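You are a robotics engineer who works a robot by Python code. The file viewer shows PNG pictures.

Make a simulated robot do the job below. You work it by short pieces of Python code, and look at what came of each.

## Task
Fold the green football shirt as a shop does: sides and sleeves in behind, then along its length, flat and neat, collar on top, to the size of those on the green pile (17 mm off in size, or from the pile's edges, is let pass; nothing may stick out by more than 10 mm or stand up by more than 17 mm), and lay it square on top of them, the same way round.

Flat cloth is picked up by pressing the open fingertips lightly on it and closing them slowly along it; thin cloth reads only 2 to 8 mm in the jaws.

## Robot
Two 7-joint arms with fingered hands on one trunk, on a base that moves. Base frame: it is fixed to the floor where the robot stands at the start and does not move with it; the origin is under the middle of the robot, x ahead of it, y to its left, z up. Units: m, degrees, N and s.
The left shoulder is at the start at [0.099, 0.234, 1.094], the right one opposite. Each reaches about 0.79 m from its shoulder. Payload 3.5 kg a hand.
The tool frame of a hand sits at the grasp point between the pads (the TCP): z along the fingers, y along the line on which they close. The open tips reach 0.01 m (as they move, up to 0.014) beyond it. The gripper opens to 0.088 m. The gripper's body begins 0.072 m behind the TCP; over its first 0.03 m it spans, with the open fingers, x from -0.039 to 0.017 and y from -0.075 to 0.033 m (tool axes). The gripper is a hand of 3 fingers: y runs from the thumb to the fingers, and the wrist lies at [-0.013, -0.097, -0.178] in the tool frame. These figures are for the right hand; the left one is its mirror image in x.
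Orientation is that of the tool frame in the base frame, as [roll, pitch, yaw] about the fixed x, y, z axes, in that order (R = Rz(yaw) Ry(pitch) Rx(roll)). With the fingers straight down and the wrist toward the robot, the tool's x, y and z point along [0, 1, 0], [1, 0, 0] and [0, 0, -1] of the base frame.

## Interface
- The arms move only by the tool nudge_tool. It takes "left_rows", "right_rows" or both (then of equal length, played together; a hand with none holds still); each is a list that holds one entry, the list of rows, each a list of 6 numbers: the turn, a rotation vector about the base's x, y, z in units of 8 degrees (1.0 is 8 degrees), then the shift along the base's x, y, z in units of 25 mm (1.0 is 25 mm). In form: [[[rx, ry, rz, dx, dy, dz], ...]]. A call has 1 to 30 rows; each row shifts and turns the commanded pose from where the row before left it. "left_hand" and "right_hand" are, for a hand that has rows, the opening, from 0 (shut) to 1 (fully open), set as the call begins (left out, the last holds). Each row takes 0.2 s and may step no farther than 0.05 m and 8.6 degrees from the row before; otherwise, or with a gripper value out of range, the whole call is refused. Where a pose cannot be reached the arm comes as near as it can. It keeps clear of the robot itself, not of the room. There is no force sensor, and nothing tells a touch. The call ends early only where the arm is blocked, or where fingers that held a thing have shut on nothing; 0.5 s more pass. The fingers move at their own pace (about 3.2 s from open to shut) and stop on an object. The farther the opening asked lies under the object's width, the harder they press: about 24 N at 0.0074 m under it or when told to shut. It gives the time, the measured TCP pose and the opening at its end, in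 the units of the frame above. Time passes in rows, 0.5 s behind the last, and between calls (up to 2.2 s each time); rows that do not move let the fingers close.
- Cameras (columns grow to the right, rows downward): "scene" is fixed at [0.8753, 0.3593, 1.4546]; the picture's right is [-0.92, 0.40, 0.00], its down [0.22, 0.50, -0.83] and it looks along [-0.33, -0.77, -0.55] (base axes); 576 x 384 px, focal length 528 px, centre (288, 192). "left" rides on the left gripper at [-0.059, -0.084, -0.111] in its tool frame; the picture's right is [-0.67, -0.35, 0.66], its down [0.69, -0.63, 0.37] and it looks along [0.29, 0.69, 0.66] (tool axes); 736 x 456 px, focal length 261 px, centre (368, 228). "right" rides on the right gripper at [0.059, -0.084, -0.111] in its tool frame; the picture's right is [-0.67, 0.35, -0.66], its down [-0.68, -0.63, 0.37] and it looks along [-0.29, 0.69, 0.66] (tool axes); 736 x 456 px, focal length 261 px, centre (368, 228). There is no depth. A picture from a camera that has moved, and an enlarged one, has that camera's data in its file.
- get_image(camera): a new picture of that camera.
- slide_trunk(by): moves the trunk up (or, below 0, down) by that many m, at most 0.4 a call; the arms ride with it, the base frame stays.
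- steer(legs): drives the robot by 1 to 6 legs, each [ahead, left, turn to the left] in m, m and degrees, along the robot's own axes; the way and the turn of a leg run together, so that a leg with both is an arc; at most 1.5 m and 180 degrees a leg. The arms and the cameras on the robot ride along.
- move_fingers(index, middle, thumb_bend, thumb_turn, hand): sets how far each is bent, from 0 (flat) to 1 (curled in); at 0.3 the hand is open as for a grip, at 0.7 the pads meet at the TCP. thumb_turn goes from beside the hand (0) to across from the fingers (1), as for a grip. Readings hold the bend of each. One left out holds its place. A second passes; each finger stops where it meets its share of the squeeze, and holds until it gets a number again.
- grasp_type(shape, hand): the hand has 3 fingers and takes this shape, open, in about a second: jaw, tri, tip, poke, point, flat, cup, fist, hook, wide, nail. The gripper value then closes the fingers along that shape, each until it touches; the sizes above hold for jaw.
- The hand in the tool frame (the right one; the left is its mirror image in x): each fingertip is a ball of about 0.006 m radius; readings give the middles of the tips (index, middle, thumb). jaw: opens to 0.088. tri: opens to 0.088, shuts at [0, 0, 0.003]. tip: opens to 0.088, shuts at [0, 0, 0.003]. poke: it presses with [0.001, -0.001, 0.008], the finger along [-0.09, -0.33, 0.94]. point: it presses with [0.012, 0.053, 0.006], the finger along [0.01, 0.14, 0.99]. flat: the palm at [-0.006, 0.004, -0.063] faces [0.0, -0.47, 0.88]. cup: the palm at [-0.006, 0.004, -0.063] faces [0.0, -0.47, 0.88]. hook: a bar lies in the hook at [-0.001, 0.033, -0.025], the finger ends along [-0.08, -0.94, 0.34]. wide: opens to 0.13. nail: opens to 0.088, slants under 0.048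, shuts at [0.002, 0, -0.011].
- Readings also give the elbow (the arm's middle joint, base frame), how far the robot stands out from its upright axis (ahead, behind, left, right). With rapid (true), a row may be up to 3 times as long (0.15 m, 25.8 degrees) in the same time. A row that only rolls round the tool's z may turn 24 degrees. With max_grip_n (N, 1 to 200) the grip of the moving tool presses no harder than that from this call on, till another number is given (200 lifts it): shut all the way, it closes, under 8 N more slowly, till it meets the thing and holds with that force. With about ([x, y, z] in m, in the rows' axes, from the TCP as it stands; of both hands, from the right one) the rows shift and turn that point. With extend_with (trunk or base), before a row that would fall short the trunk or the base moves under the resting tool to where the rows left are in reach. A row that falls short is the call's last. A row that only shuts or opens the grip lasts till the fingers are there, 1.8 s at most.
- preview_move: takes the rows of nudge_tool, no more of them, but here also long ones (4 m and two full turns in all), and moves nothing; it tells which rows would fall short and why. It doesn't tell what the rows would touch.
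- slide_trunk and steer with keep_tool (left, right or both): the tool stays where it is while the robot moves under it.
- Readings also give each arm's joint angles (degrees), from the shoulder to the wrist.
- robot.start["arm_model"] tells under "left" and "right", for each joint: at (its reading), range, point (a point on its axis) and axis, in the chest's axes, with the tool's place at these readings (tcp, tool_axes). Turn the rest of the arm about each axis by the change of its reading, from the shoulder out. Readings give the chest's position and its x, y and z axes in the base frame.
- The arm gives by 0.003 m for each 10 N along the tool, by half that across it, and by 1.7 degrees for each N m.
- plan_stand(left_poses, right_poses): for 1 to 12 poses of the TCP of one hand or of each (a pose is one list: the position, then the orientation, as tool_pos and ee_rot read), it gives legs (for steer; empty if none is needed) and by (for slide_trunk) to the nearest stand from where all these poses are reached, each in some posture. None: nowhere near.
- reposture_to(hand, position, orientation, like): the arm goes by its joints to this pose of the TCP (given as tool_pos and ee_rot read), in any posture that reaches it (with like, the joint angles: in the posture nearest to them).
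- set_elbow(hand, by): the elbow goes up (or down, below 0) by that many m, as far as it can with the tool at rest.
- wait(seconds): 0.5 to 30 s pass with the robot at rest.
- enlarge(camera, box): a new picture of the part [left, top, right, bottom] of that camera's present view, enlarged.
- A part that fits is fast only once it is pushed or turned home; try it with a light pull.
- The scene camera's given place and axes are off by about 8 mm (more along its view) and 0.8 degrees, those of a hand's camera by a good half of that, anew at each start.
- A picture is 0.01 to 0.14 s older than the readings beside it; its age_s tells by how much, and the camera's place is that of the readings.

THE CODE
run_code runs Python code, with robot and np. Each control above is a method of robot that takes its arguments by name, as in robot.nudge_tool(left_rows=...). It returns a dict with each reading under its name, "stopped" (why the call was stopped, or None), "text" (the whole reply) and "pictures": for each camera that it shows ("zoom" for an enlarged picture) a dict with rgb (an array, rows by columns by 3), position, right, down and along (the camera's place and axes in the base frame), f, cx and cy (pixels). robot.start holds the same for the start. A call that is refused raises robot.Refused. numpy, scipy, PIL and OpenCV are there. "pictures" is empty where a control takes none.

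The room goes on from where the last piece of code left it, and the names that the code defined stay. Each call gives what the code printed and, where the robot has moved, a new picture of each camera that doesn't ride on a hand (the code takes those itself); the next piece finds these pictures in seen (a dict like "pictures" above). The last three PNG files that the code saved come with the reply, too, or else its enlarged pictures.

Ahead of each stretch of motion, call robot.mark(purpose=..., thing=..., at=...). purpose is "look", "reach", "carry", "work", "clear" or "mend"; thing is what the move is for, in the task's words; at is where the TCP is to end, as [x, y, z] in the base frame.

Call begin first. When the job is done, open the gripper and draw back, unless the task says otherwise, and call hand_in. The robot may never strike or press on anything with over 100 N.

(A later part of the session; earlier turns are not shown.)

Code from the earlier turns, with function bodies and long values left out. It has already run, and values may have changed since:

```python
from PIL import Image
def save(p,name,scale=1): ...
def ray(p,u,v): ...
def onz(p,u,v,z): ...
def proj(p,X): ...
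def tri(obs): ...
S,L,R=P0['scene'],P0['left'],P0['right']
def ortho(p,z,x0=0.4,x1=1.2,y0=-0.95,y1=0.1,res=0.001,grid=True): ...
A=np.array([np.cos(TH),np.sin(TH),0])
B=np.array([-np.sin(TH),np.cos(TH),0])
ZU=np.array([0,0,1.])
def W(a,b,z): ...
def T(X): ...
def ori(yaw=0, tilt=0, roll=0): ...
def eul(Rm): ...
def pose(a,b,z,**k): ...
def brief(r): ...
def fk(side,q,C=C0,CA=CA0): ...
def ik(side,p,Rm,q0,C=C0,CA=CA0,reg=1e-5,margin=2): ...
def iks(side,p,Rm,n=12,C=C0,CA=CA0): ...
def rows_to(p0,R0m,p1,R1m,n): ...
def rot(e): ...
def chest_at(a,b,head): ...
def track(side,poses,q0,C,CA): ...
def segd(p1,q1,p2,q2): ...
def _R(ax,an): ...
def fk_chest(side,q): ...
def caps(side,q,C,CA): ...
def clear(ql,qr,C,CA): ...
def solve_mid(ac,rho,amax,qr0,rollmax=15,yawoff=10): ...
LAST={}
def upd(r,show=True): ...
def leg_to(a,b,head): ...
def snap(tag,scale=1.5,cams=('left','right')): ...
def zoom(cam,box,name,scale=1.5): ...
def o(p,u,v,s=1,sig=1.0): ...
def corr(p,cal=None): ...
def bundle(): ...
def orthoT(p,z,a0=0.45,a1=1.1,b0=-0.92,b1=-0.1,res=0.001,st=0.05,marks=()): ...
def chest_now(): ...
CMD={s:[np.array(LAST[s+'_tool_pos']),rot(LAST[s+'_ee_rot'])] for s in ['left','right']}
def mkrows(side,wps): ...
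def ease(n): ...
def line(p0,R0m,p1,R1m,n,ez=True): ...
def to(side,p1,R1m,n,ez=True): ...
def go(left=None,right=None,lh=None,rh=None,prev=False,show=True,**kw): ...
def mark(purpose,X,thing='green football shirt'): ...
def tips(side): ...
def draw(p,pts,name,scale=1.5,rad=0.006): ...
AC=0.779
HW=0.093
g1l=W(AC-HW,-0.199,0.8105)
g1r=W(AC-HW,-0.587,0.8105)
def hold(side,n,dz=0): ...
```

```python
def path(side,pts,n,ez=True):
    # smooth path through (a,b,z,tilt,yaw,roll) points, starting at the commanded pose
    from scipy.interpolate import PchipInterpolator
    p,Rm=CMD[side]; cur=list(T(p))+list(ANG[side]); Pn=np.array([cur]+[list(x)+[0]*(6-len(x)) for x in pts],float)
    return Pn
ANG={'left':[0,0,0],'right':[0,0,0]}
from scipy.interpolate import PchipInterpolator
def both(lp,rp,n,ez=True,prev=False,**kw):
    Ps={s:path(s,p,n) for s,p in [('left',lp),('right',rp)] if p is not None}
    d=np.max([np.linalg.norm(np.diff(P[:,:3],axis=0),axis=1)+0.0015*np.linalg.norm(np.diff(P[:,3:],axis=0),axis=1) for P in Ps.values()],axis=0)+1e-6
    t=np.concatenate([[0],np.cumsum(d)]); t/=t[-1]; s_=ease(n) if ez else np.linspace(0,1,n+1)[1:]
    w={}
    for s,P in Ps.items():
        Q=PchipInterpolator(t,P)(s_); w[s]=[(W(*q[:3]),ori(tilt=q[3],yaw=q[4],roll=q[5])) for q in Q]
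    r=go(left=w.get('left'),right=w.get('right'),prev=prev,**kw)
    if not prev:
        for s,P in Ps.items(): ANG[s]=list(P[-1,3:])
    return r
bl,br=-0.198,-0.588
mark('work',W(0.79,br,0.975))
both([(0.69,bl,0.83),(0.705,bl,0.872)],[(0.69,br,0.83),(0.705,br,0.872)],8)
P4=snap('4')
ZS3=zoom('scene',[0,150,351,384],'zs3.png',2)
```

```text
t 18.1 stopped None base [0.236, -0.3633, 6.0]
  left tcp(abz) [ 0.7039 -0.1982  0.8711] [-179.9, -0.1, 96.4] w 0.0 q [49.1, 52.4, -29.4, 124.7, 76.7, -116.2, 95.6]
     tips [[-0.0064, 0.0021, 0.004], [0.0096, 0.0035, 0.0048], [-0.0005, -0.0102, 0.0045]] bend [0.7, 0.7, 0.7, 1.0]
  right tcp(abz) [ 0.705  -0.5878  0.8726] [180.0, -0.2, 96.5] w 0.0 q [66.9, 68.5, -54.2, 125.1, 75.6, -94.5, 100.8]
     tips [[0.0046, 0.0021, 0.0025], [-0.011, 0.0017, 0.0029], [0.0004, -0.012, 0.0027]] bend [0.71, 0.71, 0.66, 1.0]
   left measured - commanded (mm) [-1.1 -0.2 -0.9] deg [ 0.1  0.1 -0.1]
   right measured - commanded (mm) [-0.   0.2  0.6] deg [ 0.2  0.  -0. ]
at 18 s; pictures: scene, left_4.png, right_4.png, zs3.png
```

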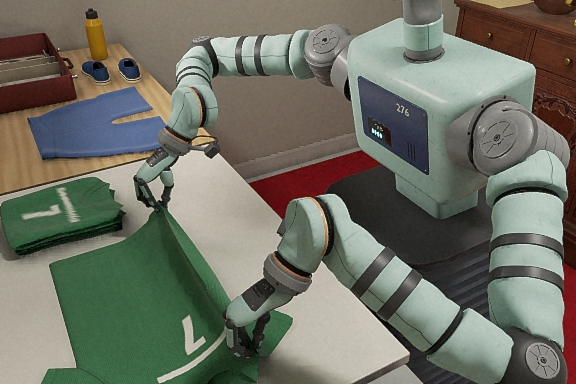

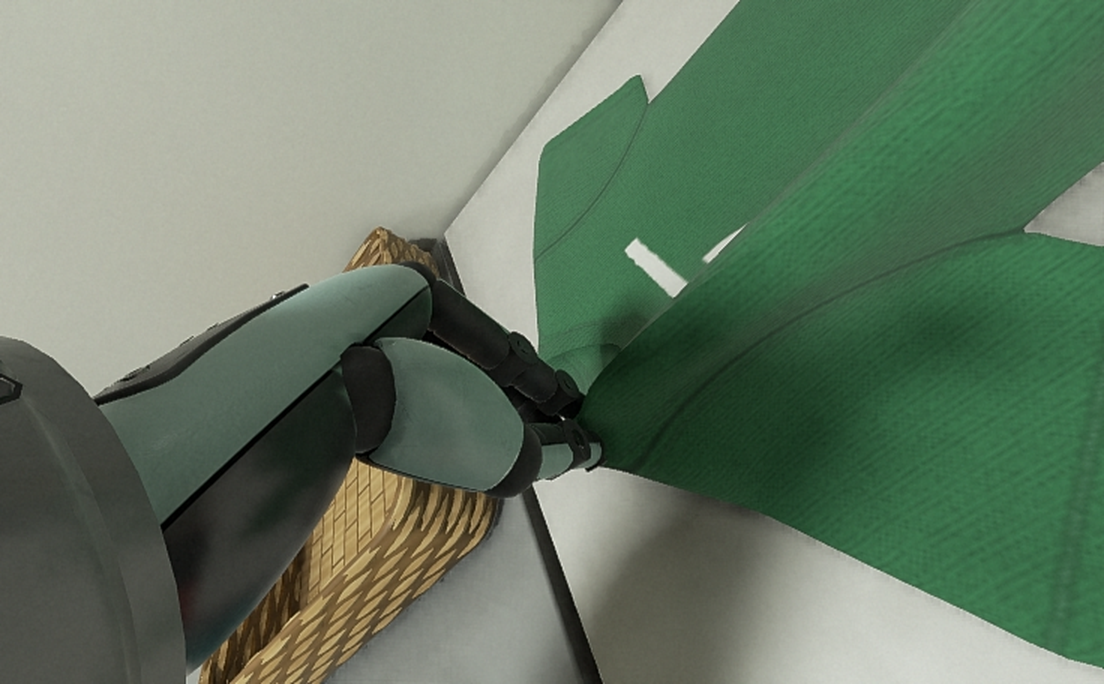

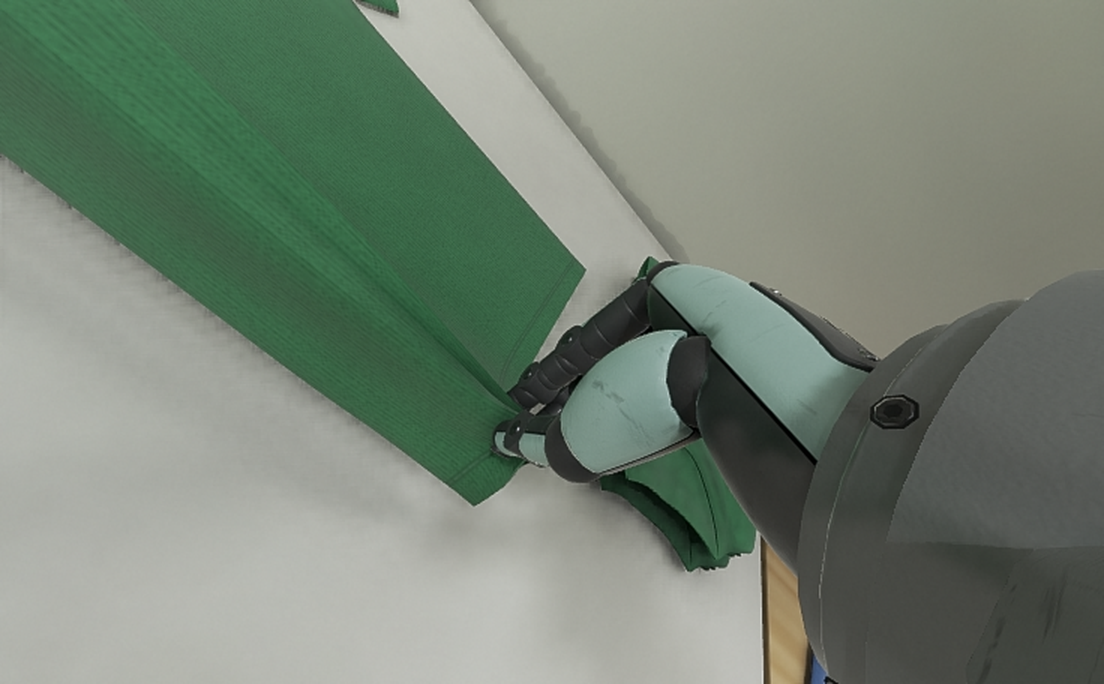

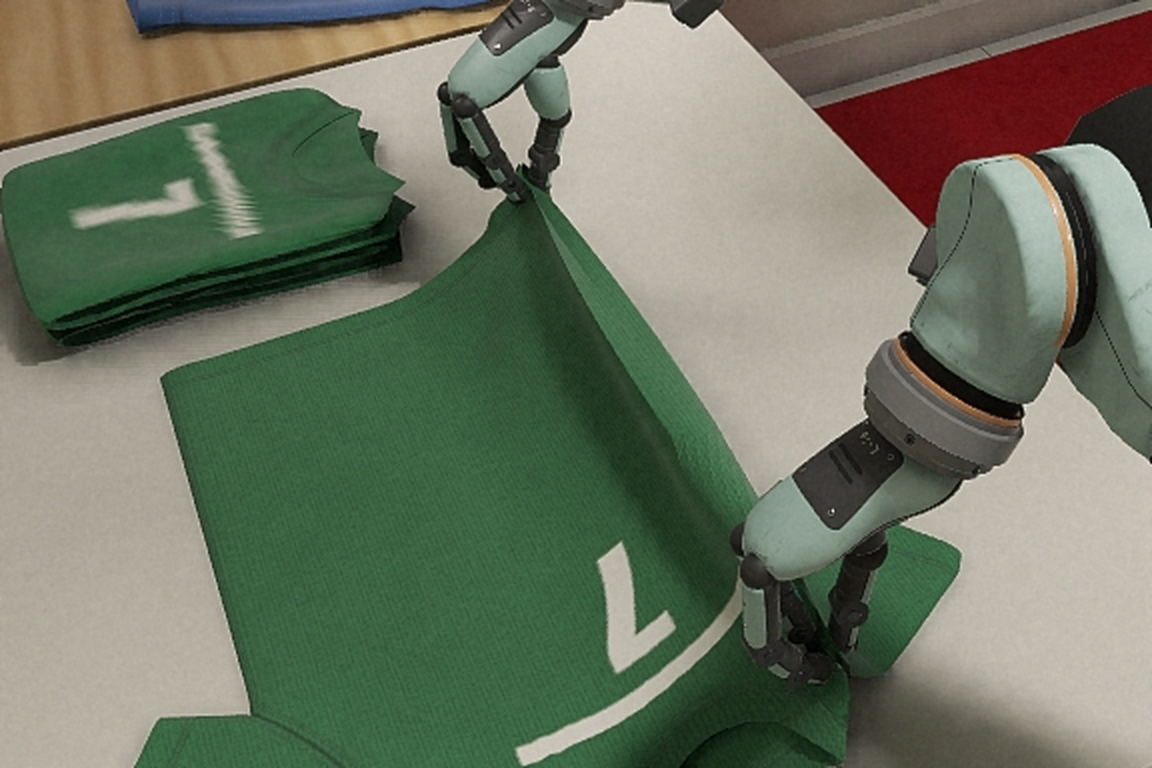

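```python
both([(0.745,bl,0.93),(0.80,bl,0.972)],[(0.745,br,0.93),(0.80,br,0.972)],12)
P5=snap('5')
ZS3=zoom('scene',[0,110,351,384],'zs3.png',2)
```

```text
t 21.0 stopped None base [0.236, -0.3633, 6.0]
  left tcp(abz) [ 0.7992 -0.1983  0.9709] [179.9, 0.2, 96.4] w 0.0 q [69.3, 48.4, -27.4, 101.7, 86.5, -119.1, 85.6]
     tips [[-0.0064, 0.0021, 0.004], [0.0096, 0.0035, 0.0048], [-0.0005, -0.0102, 0.0045]] bend [0.7, 0.7, 0.7, 1.0]
  right tcp(abz) [ 0.7997 -0.5876  0.972 ] [-179.9, -0.2, 96.6] w 0.0 q [82.5, 62.0, -50.8, 101.7, 90.0, -98.1, 85.4]
     tips [[0.0046, 0.0021, 0.0025], [-0.011, 0.0017, 0.0029], [0.0004, -0.012, 0.0027]] bend [0.7, 0.71, 0.66, 1.0]
   left measured - commanded (mm) [-0.8 -0.3 -1.1] deg [-0.2 -0.1 -0.1]
   right measured - commanded (mm) [-0.3  0.4  0. ] deg [0.2 0.1 0.1]
at 22 s; pictures: scene, left_5.png, right_5.png, zs3.png
```

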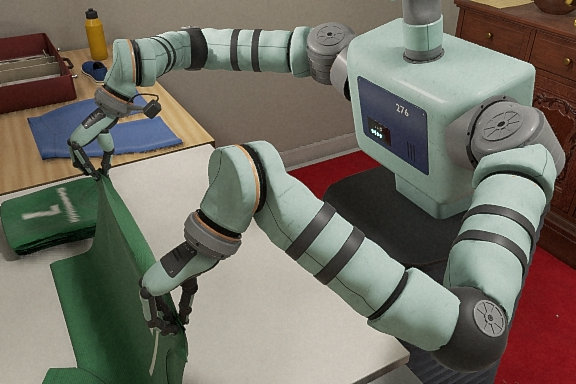

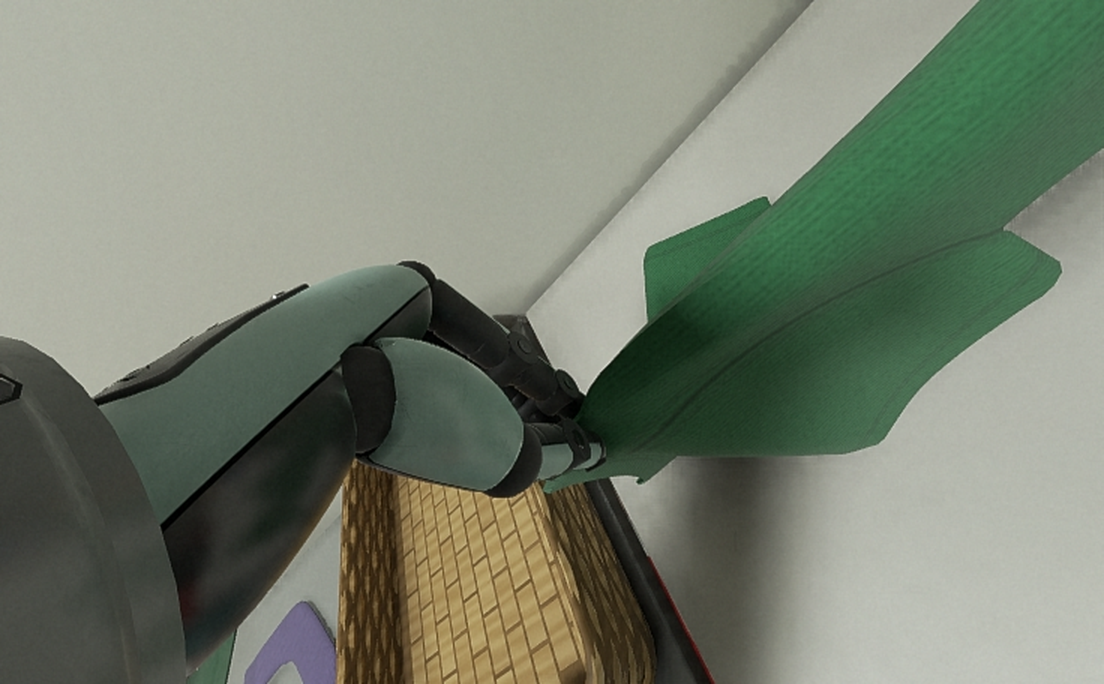

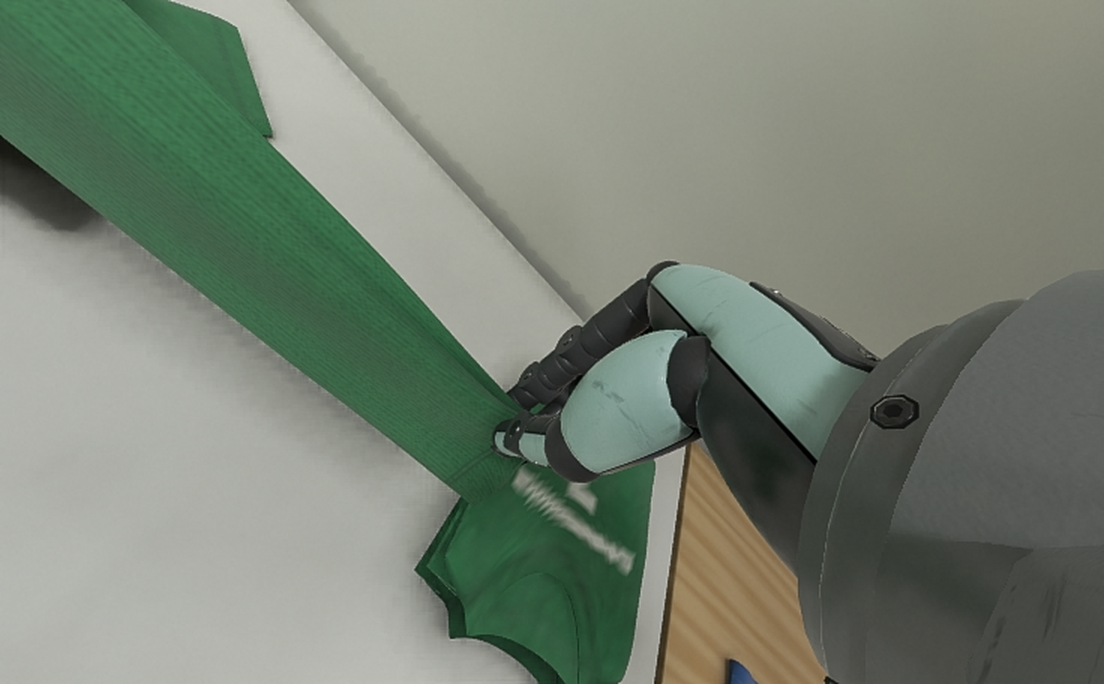

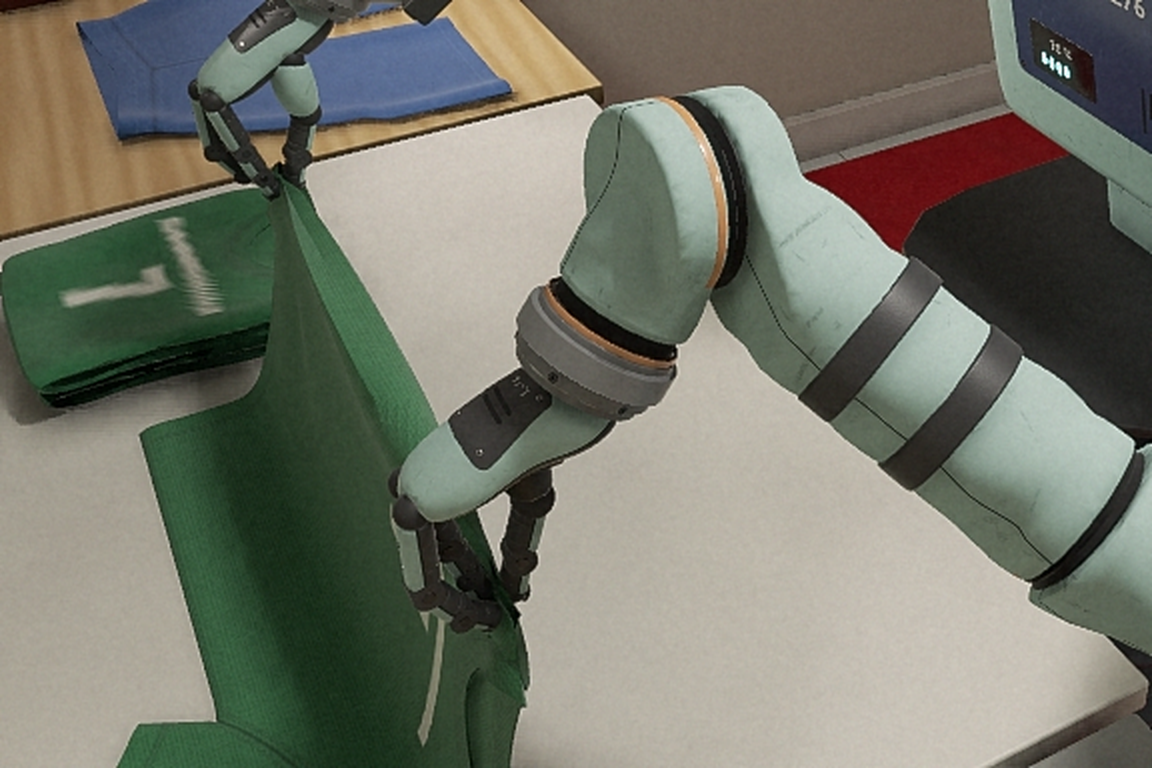

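```python
def onb(p,u,v,b):
    o_,d=ray(corr(p),u,v); return T(o_+d*(b-o_@B)/(d@B))
def ona(p,u,v,a):
    o_,d=ray(corr(p),u,v); return T(o_+d*(a-o_@A)/(d@A))
def oz(p,u,v,z): return T(onz(corr(p),u,v,z))
L5,R5=P5['left'],P5['right']
for b in [-0.26,-0.268,-0.276]: print('tip',onb(L5,880/1.5,444/1.5,b))
for b in [-0.345,-0.357]: print('low',onb(L5,1061/1.5,266/1.5,b))
for b in [-0.335,-0.342]: print('armpit',onb(L5,1003/1.5,229/1.5,b))
for b in [-0.6,-0.604]: print('hem',onb(R5,466/1.5,499/1.5,b))
print('far hem',oz(ZS3,139/2,435/2,0.801),'far sleeve low',oz(ZS3,139/2,724/2,0.802))
print('collar',onb(L5,640/1.5,482/1.5,-0.156))
```

```text
tip [ 0.7378 -0.26    0.9876]
tip [ 0.7573 -0.268   0.8847]
tip [ 0.7768 -0.276   0.7818]
low [ 0.768  -0.345   0.8938]
low [ 0.7741 -0.357   0.8699]
armpit [ 0.778  -0.335   0.9213]
armpit [ 0.7829 -0.342   0.908 ]
hem [ 0.7759 -0.6     0.9261]
hem [ 0.7795 -0.604   0.9169]
far hem [ 0.914  -0.6035  0.801 ] far sleeve low [ 0.9533 -0.3602  0.802 ]
collar [ 0.8242 -0.156   0.8343]
at 22 s; pictures: none, as the robot has not moved
```

```python
pp=[(0.822,0.968,0),(0.80,0.945,4),(0.757,0.892,13),(0.725,0.858,19),(0.68,0.836,24)]
lp=[(a,bl,z,t) for a,z,t in pp]; rp=[(a,br,z,t) for a,z,t in pp]
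both(lp+[(0.643,bl,0.816,25)],rp+[(0.643,br,0.816,25)],24,prev=True);
```

```text
every row is in reach
left fingertips at the last pose, as now bent (base frame): [[0.664, -0.13, 0.813], [0.665, -0.115, 0.813], [0.653, -0.125, 0.807]]
right fingertips at the last pose, as now bent (base frame): [[0.708, -0.506, 0.814], [0.709, -0.522, 0.814], [0.696, -0.513, 0.808]]
at 22 s; pictures: scene
```

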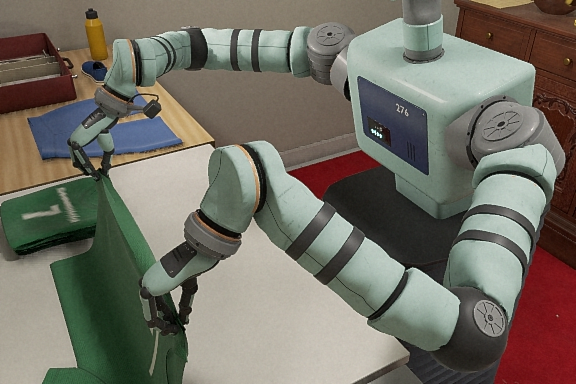

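```python
mark('work',W(0.643,br,0.816))
both(lp[:4],rp[:4],16)
print(LAST['left_elbow'],LAST['right_elbow'])
P6=snap('6')
```

```text
t 25.8 stopped None base [0.236, -0.3633, 6.0]
  left tcp(abz) [ 0.7243 -0.1982  0.8575] [160.8, 0.0, 96.5] w 0.0 q [37.7, 49.3, -30.0, 128.7, 41.5, -97.6, 87.1]
     tips [[-0.0061, 0.0036, 0.0044], [0.0096, 0.0035, 0.0048], [-0.0004, -0.0097, 0.0028]] bend [0.7, 0.7, 0.7, 1.0]
  right tcp(abz) [ 0.7251 -0.5881  0.8582] [161.1, 0.1, 96.4] w 0.0 q [55.7, 65.9, -53.8, 129.2, 43.2, -89.5, 105.7]
     tips [[0.0059, 0.0031, 0.004], [-0.011, 0.0017, 0.0029], [0.0003, -0.0102, 0.0026]] bend [0.7, 0.71, 0.67, 1.0]
   left measured - commanded (mm) [-0.7 -0.2 -0.5] deg [ 0.  -0.2 -0. ]
   right measured - commanded (mm) [ 0.1 -0.1  0.2] deg [-0.1  0.1 -0.1]
[0.419, 0.094, 0.903] [0.553, -0.805, 1.002]
at 26 s; pictures: scene, left_6.png, right_6.png
```

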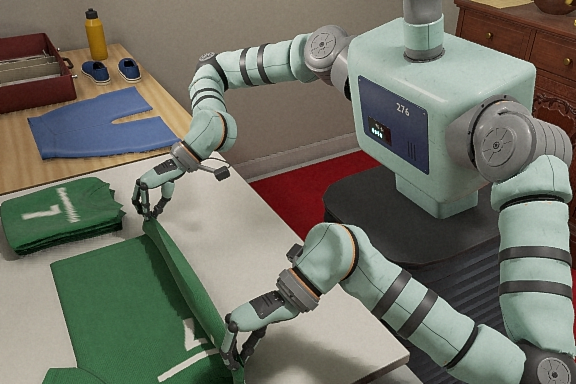

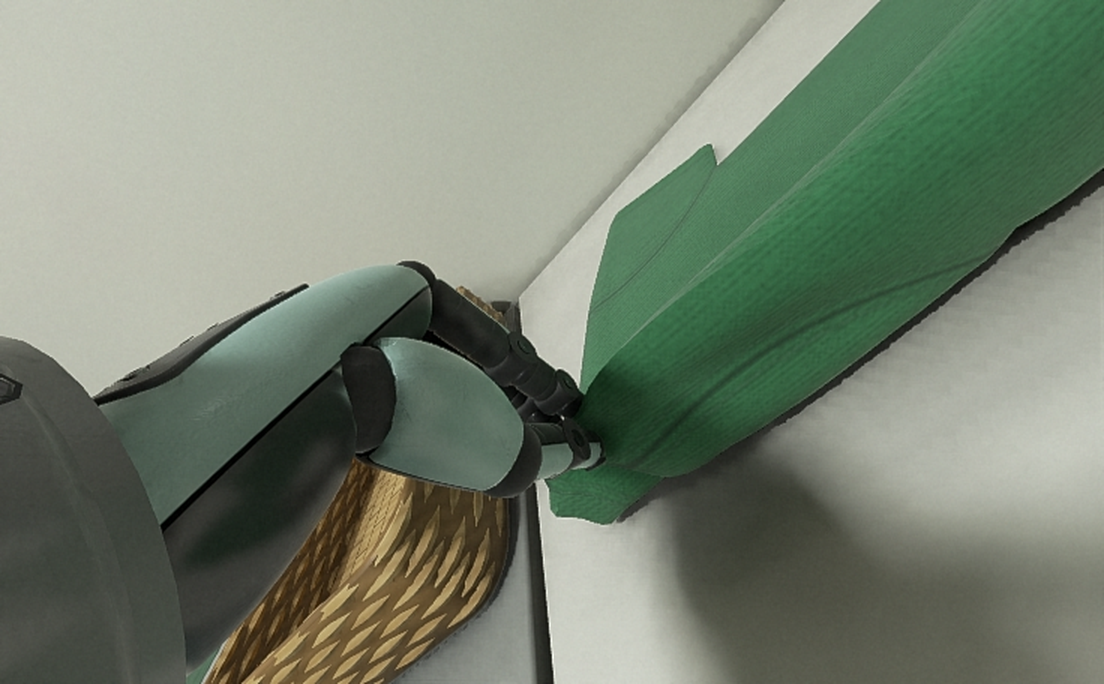

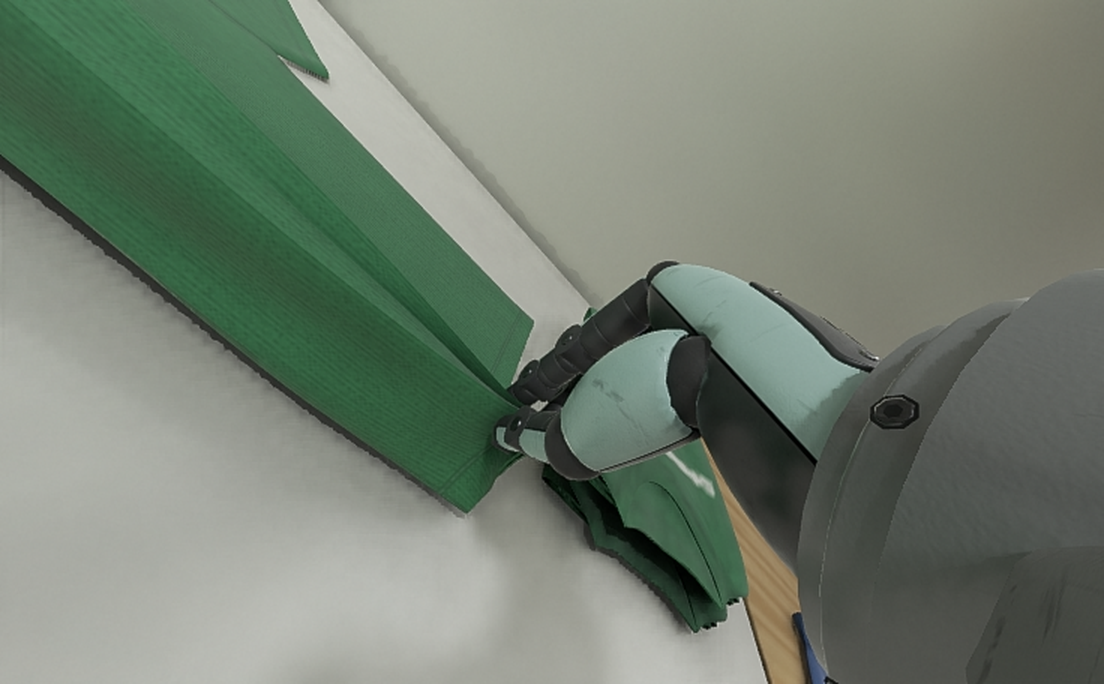

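```python
L6,R6=P6['left'],P6['right']
print('flap hem corner',oz(R6,466/1.5,514/1.5,0.80),onb(R6,466/1.5,514/1.5,-0.603),'mid edge',oz(R6,0,155/1.5,0.80),'armpit',oz(L6,1015/1.5,230/1.5,0.80))
print('grey corner',T(tri([(corr(L),892/1.5,482/1.5),(corr(R),72/1.5,193/1.5)])[0]))
print('teal tip',T(tri([(corr(L),755/1.5,383/1.5),(corr(R),178/1.5,135/1.5)])[0]))
C,CA=chest_now()
for s,b in [('left',bl),('right',br)]:
    q=np.array(LAST[s+'_joint angles'])
    for a,z,t in [(0.68,0.836,24),(0.643,0.816,25),(0.615,0.83,25)]:
        q,e=ik(s,W(a,b,z),ori(tilt=t),q,C,CA,reg=2e-5); pts=fk(s,q,C,CA)[2]
        print(s,round(e,4),np.round(q),'elbow',T(pts[3]),'wrist',T(pts[5]),T(pts[6]))
Image.fromarray(orthoT(L,0.78,a0=0.35,a1=0.85,b0=-0.2,b1=0.25)).save('lt.png')
```

```text
flap hem corner [ 0.7172 -0.6069  0.8   ] [ 0.7116 -0.603   0.807 ] mid edge [ 0.7181 -0.4138  0.8   ] armpit [ 0.7202 -0.3372  0.8   ]
grey corner [ 0.4908 -0.1075  0.7929]
teal tip [ 0.5998 -0.1023  0.8024]
left 0.0 [ 28.  50. -33. 137.  27. -95.  91.] elbow [0.3851 0.0583 0.8869] wrist [ 0.5193 -0.1853  0.9591] [ 0.5673 -0.1853  0.9324]
left 0.0 [ 22.  51. -37. 141.  18. -93.  93.] elbow [0.3518 0.0653 0.8791] wrist [ 0.4801 -0.1853  0.9362] [ 0.5286 -0.1853  0.9105]
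left 0.0185 [ -3. -21.  -3. 142.  13. -75.   5.] elbow [ 0.222  -0.2586  0.7994] wrist [ 0.4648 -0.1918  0.9376] [ 0.5134 -0.1911  0.9122]
right 0.0 [ 47.  67. -56. 137.  29. -93. 113.] elbow [ 0.4292 -0.8728  0.9801] wrist [ 0.5192 -0.6007  0.959 ] [ 0.5673 -0.6007  0.9323]
right 0.0 [ 40.  66. -59. 142.  21. -96. 116.] elbow [ 0.4076 -0.8774  0.9636] wrist [ 0.4801 -0.6007  0.9362] [ 0.5286 -0.6007  0.9104]
right 0.0179 [ -2. -21.  -1. 142.  15. -76.   4.] elbow [ 0.2239 -0.5222  0.799 ] wrist [ 0.4645 -0.5954  0.9379] [ 0.5133 -0.596   0.9124]
at 26 s; pictures: lt.png
```

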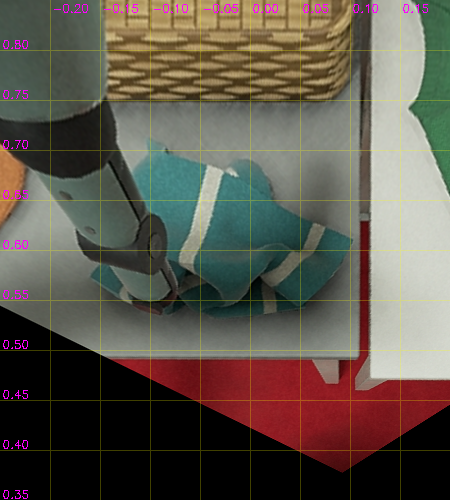

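```python
pp=[(0.688,0.838,23),(0.65,0.8165,25)]
both([(a,bl,z,t) for a,z,t in pp],[(a,br,z,t) for a,z,t in pp],10)
P7=snap('7')
ZS3=zoom('scene',[0,150,351,384],'zs3.png',2)
```

```text
t 28.3 stopped None base [0.236, -0.3633, 6.0]
  left tcp(abz) [ 0.6494 -0.1984  0.8164] [155.1, 0.0, 96.4] w 0.0 q [21.9, 50.9, -36.3, 140.0, 18.5, -92.5, 92.4]
     tips [[-0.0061, 0.0036, 0.0044], [0.0096, 0.0035, 0.0048], [-0.0004, -0.0097, 0.0028]] bend [0.7, 0.7, 0.7, 1.0]
  right tcp(abz) [ 0.6496 -0.5878  0.8175] [155.2, -0.1, 96.5] w 0.0 q [41.4, 66.1, -58.8, 140.8, 21.8, -95.6, 116.0]
     tips [[0.0065, 0.0038, 0.0035], [-0.0076, 0.0016, 0.0041], [0.0016, -0.0102, 0.0029]] bend [0.68, 0.71, 0.68, 1.0]
   left measured - commanded (mm) [-0.6 -0.4 -0.1] deg [-0.   0.1 -0.1]
   right measured - commanded (mm) [-0.4  0.2  1. ] deg [0.1 0.2 0. ]
at 28 s; pictures: scene, left_7.png, right_7.png, zs3.png
```

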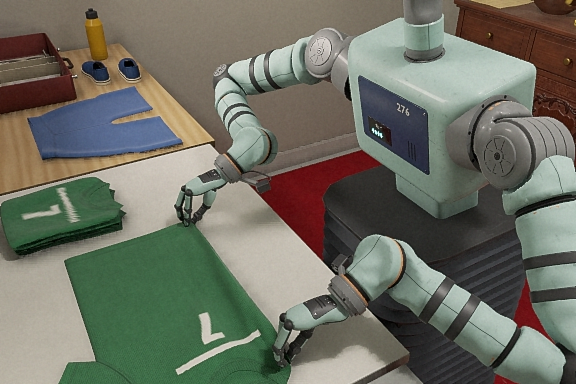

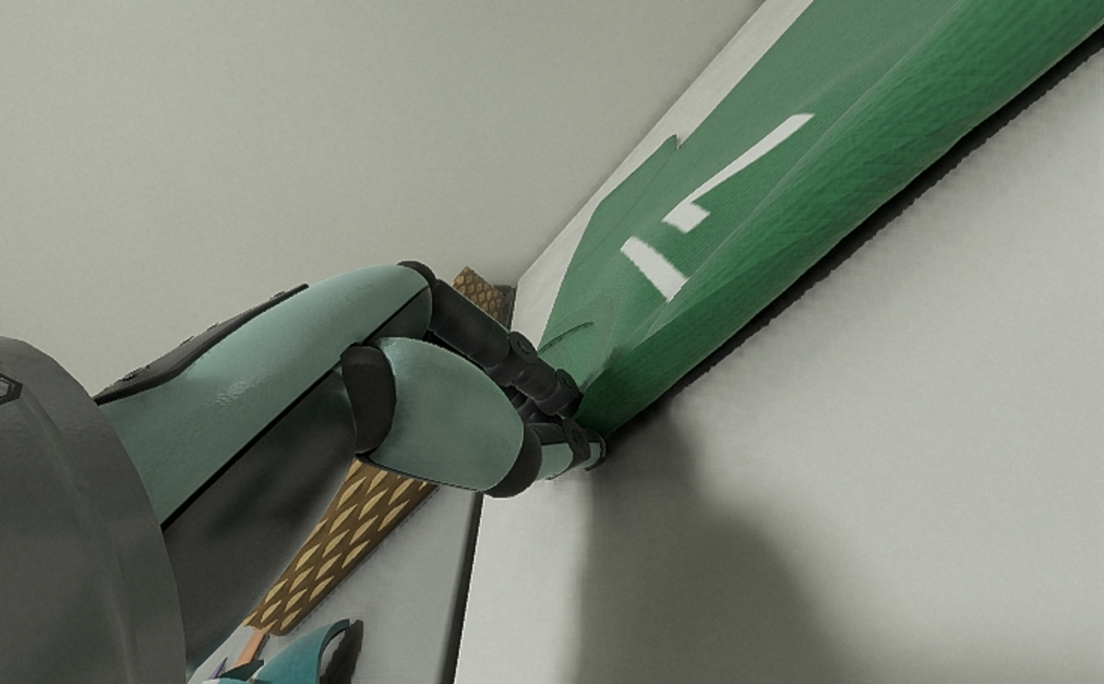

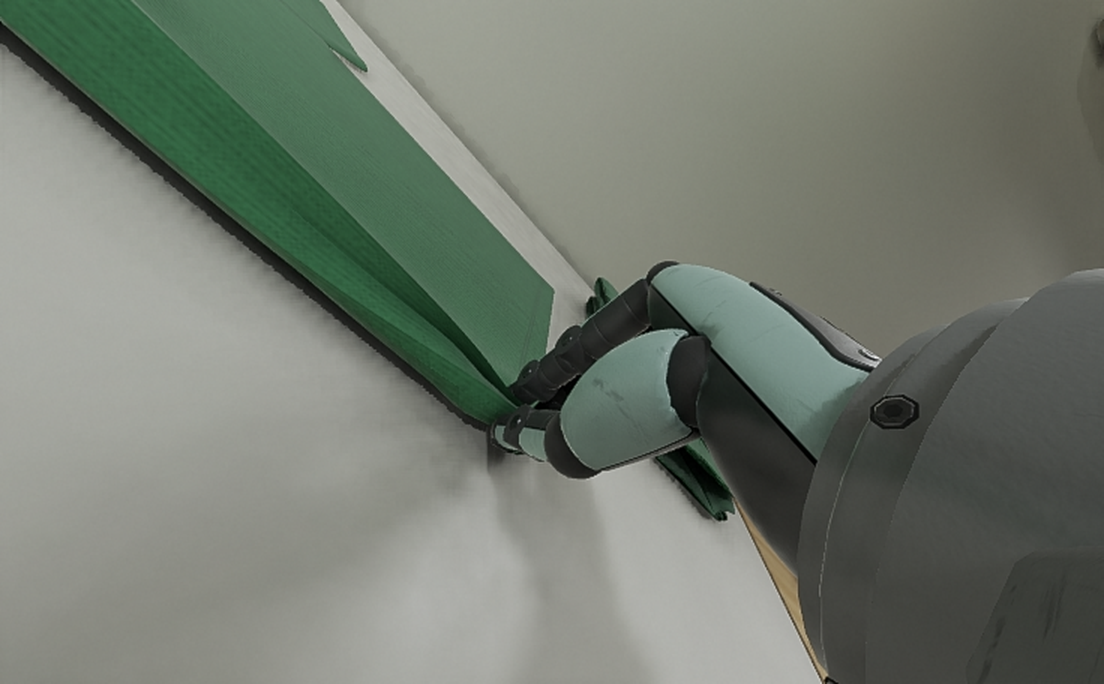

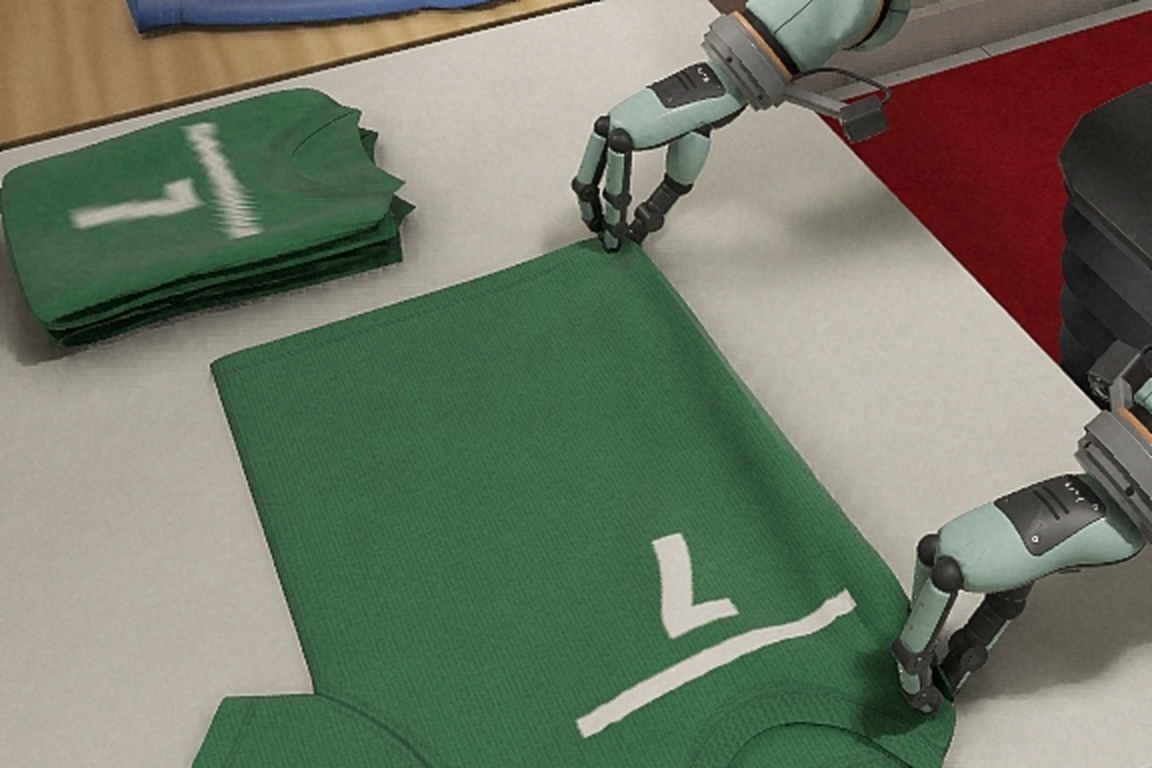

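```python
mark('clear',W(0.70,br,0.90))
both([(0.648,bl,0.8225,24)],[(0.648,br,0.8225,24)],4,ez=False,lh=0.33,rh=0.33,show=False)
both([(0.648,bl,0.85,18),(0.71,bl,0.90,0)],[(0.648,br,0.85,18),(0.71,br,0.90,0)],9,lh=0.57,rh=0.57)
P8=snap('8')
ZS3=zoom('scene',[0,150,351,384],'zs3.png',2)
```

```text
t 31.9 stopped None base [0.236, -0.3633, 6.0]
  left tcp(abz) [ 0.7092 -0.1981  0.8996] [179.9, 0.2, 96.4] w 0.0486 q [49.1, 46.2, -21.4, 123.9, 82.3, -127.4, 95.7]
     tips [[-0.0054, 0.0299, 0.0029], [0.009, 0.0311, 0.0028], [-0.0001, -0.0319, 0.0017]] bend [0.47, 0.47, 0.5, 1.0]
  right tcp(abz) [ 0.7103 -0.588   0.8999] [179.9, 0.2, 96.7] w 0.0483 q [64.9, 65.9, -45.8, 124.2, 81.2, -102.2, 99.1]
     tips [[0.0052, 0.0307, 0.0042], [-0.0097, 0.0296, 0.0031], [0.0006, -0.0311, 0.0019]] bend [0.47, 0.48, 0.5, 1.0]
   left measured - commanded (mm) [-0.8 -0.1 -0.4] deg [-0.2 -0.1 -0.1]
   right measured - commanded (mm) [ 0.3  0.  -0.1] deg [-0.2 -0.1  0.2]
at 32 s; pictures: scene, left_8.png, right_8.png, zs3.png
```

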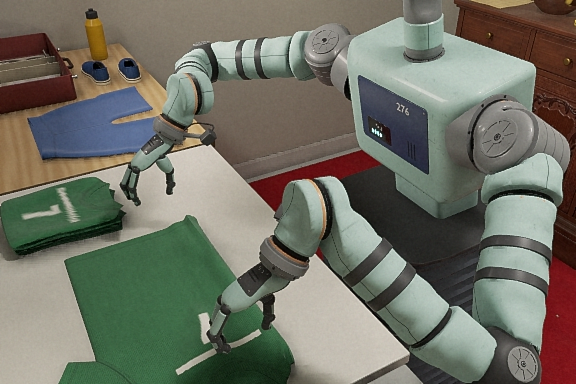

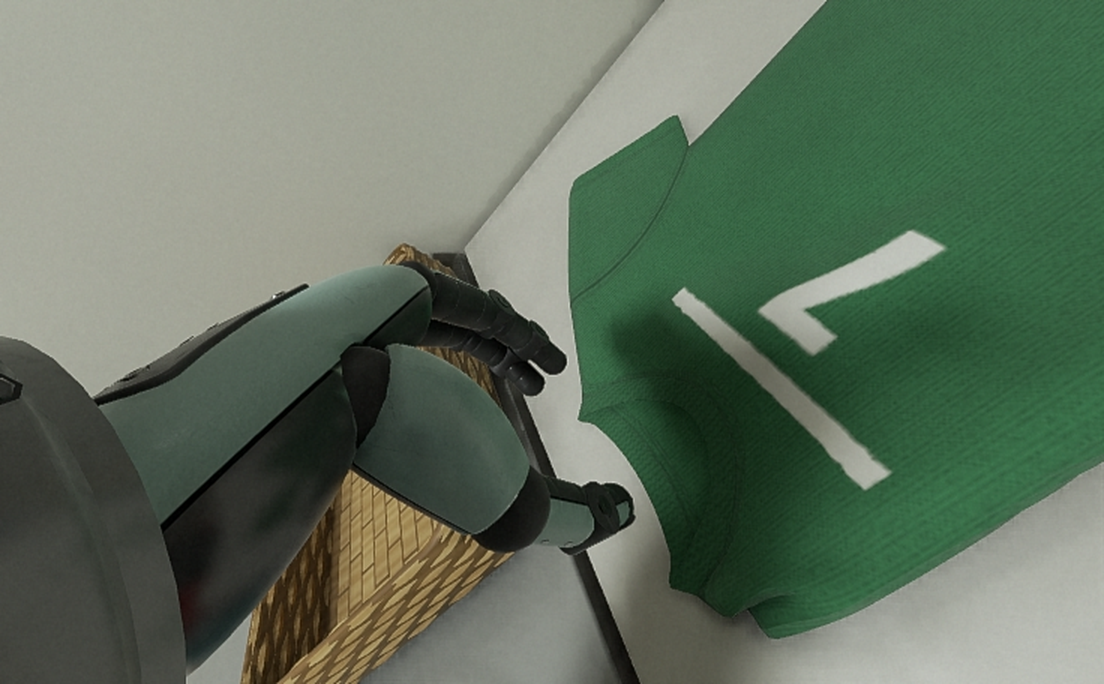

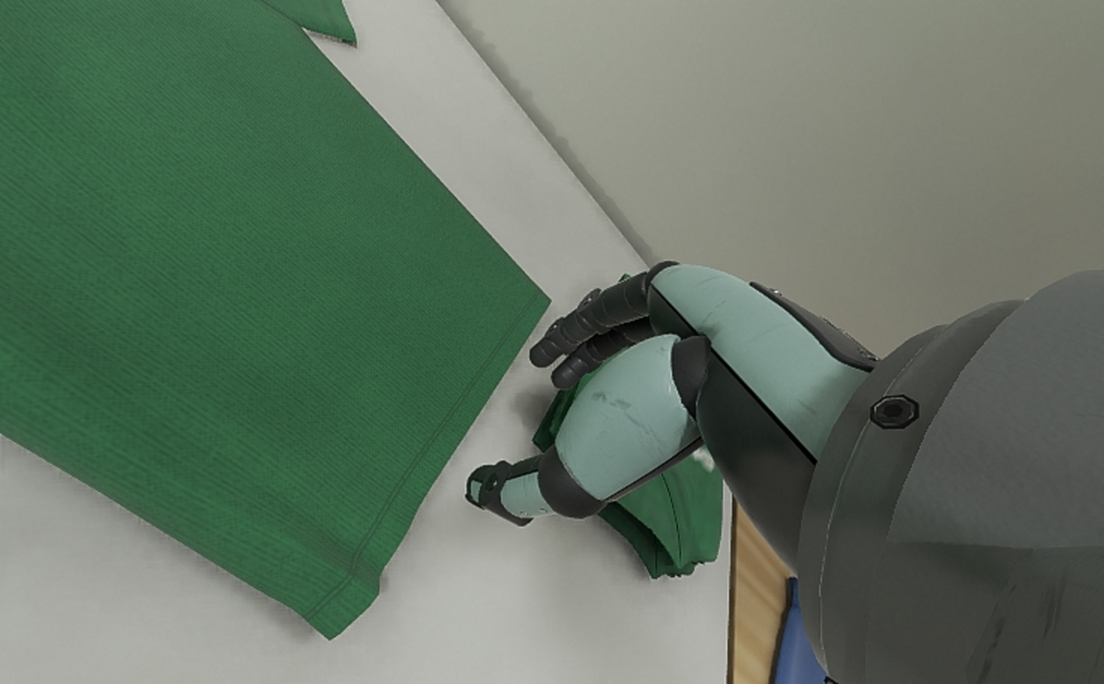

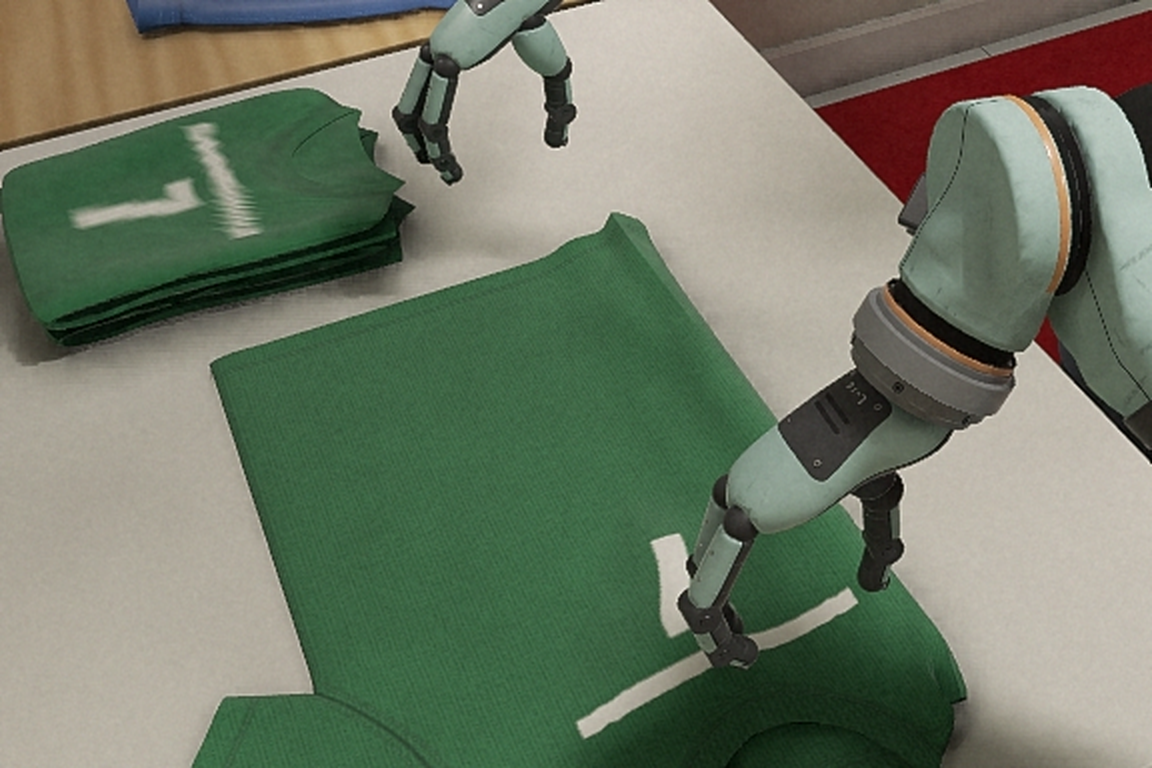

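```python
L8,R8=P8['left'],P8['right']; S8=robot.get_image(camera='scene')['pictures']['scene']; S8['cam']='scene'
k=dict(a0=0.58,a1=1.02,b0=-0.64,b1=-0.12,res=0.001,st=0.02)
Image.fromarray(np.vstack([np.hstack([orthoT(L8,0.804,**k),orthoT(R8,0.804,**k)]),np.hstack([orthoT(ZS3,0.804,**k),orthoT(ZS3,0.812,**k)])])).save('o8.png')
ZS8=zoom('scene',[140,195,236,259],'zs8.png',1.5)
ZR8=zoom('right',[160,350,290,440],'zr8.png',1.2)
```

```text
at 32 s; pictures: o8.png, zs8.png, zr8.png
```

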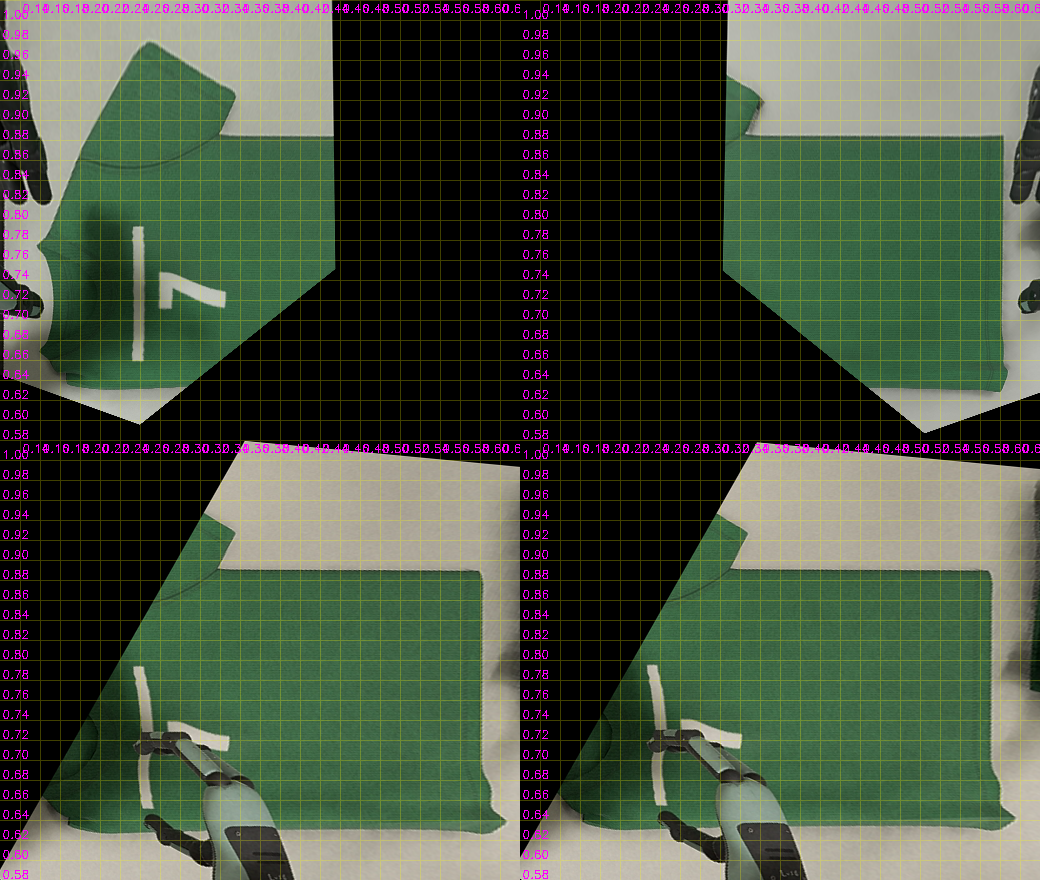

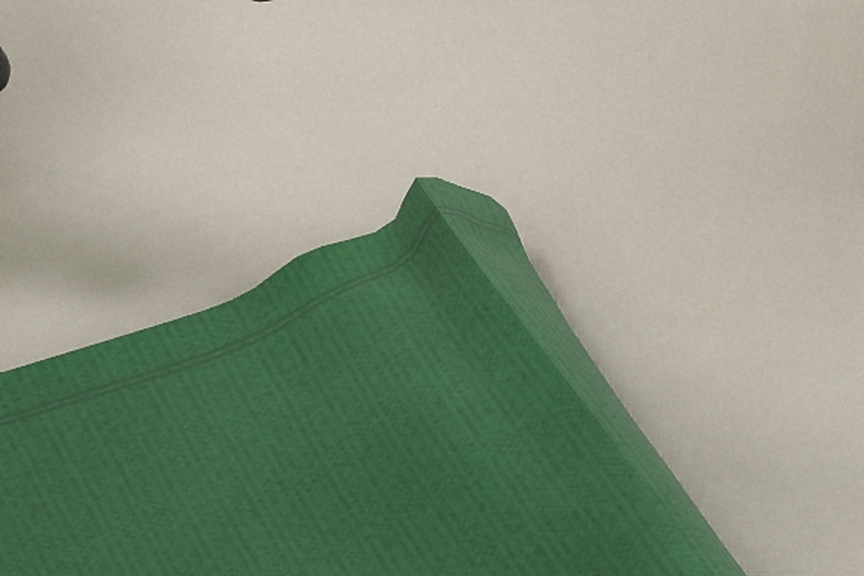

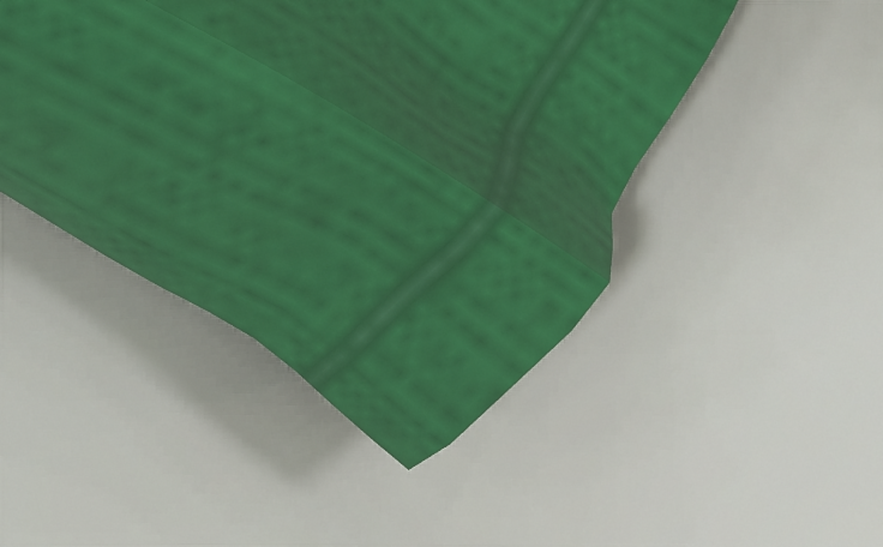

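```python
def t3(*obs):
    X,res=tri([(corr(p),u,v) for p,u,v in obs]); return T(X),[r.tolist() for r in res]
print('hem peak',t3((ZS8,417/1.5,177/1.5),(ZR8,610/1.2,282/1.2)))
print('hem stitch peak',t3((ZS8,440/1.5,208/1.5),(ZR8,497/1.2,207/1.2)))
print('hem corner',t3((ZS8,509/1.5,210/1.5),(ZR8,408/1.2,469/1.2)))
print('bar near up',t3((ZS3,858/2,601/2),(L8,866/1.5,490/1.5)),'bar near low',t3((ZS3,849/2,588/2),(L8,892/1.5,473/1.5)))
print('bar far up',t3((ZS3,584/2,738/2),(L8,672/1.5,297/1.5)),'bar far low',t3((ZS3,576/2,722/2),(L8,684/1.5,288/1.5)))
print('7 foot',t3((ZS3,651/2,541/2),(L8,914/1.5,230/1.5)),t3((ZS3,682/2,534/2),(L8,946/1.5,248/1.5)))
print('shoulder corner',t3((ZS3,966/2,699/2),(L8,773/1.5,638/1.5)))
print('far hem',t3((ZS3,210/2,364/2),(R8,551/1.5,301/1.5)),'armpit',t3((ZS3,314/2,694/2),(R8,302/1.5,29/1.5),(L8,689/1.5,147/1.5)))
print('collar f',oz(L8,579/1.5,419/1.5,0.802),'collar n',oz(L8,670/1.5,587/1.5,0.804))
```

```text
hem peak (array([ 0.6468, -0.6011,  0.8228]), [[-0.1, -0.0], [-0.2, 0.1]])
hem stitch peak (array([ 0.6469, -0.5865,  0.8235]), [[-0.2, -0.0], [-0.6, 0.4]])
hem corner (array([ 0.6273, -0.5984,  0.8084]), [[-0.7, -0.0], [-2.0, 1.6]])
bar near up (array([ 0.6567, -0.2527,  0.8177]), [[-0.1, -0.0], [0.0, 0.2]]) bar near low (array([ 0.6566, -0.2629,  0.8168]), [[-0.4, -0.1], [0.2, 0.8]])
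bar far up (array([ 0.7936, -0.254 ,  0.8045]), [[-0.4, -0.3], [-0.0, 0.5]]) bar far low (array([ 0.7933, -0.2634,  0.804 ]), [[0.3, 0.2], [0.0, -0.4]])
7 foot (array([ 0.7247, -0.344 ,  0.8096]), [[0.2, 0.2], [0.1, -0.5]]) (array([ 0.7097, -0.3418,  0.8095]), [[-0.3, -0.3], [-0.1, 0.8]])
shoulder corner (array([ 0.6354, -0.1883,  0.8039]), [[-0.2, 0.0], [0.1, 0.3]])
far hem (array([ 0.8886, -0.6045,  0.7997]), [[0.1, 0.1], [0.1, -0.0]]) armpit (array([ 0.8916, -0.3414,  0.7989]), [[-0.1, 0.7], [-0.4, -0.5], [0.5, -0.6]])
collar f [ 0.7754 -0.1567  0.802 ] collar n [ 0.6685 -0.1593  0.804 ]
at 32 s; pictures: none, as the robot has not moved
```

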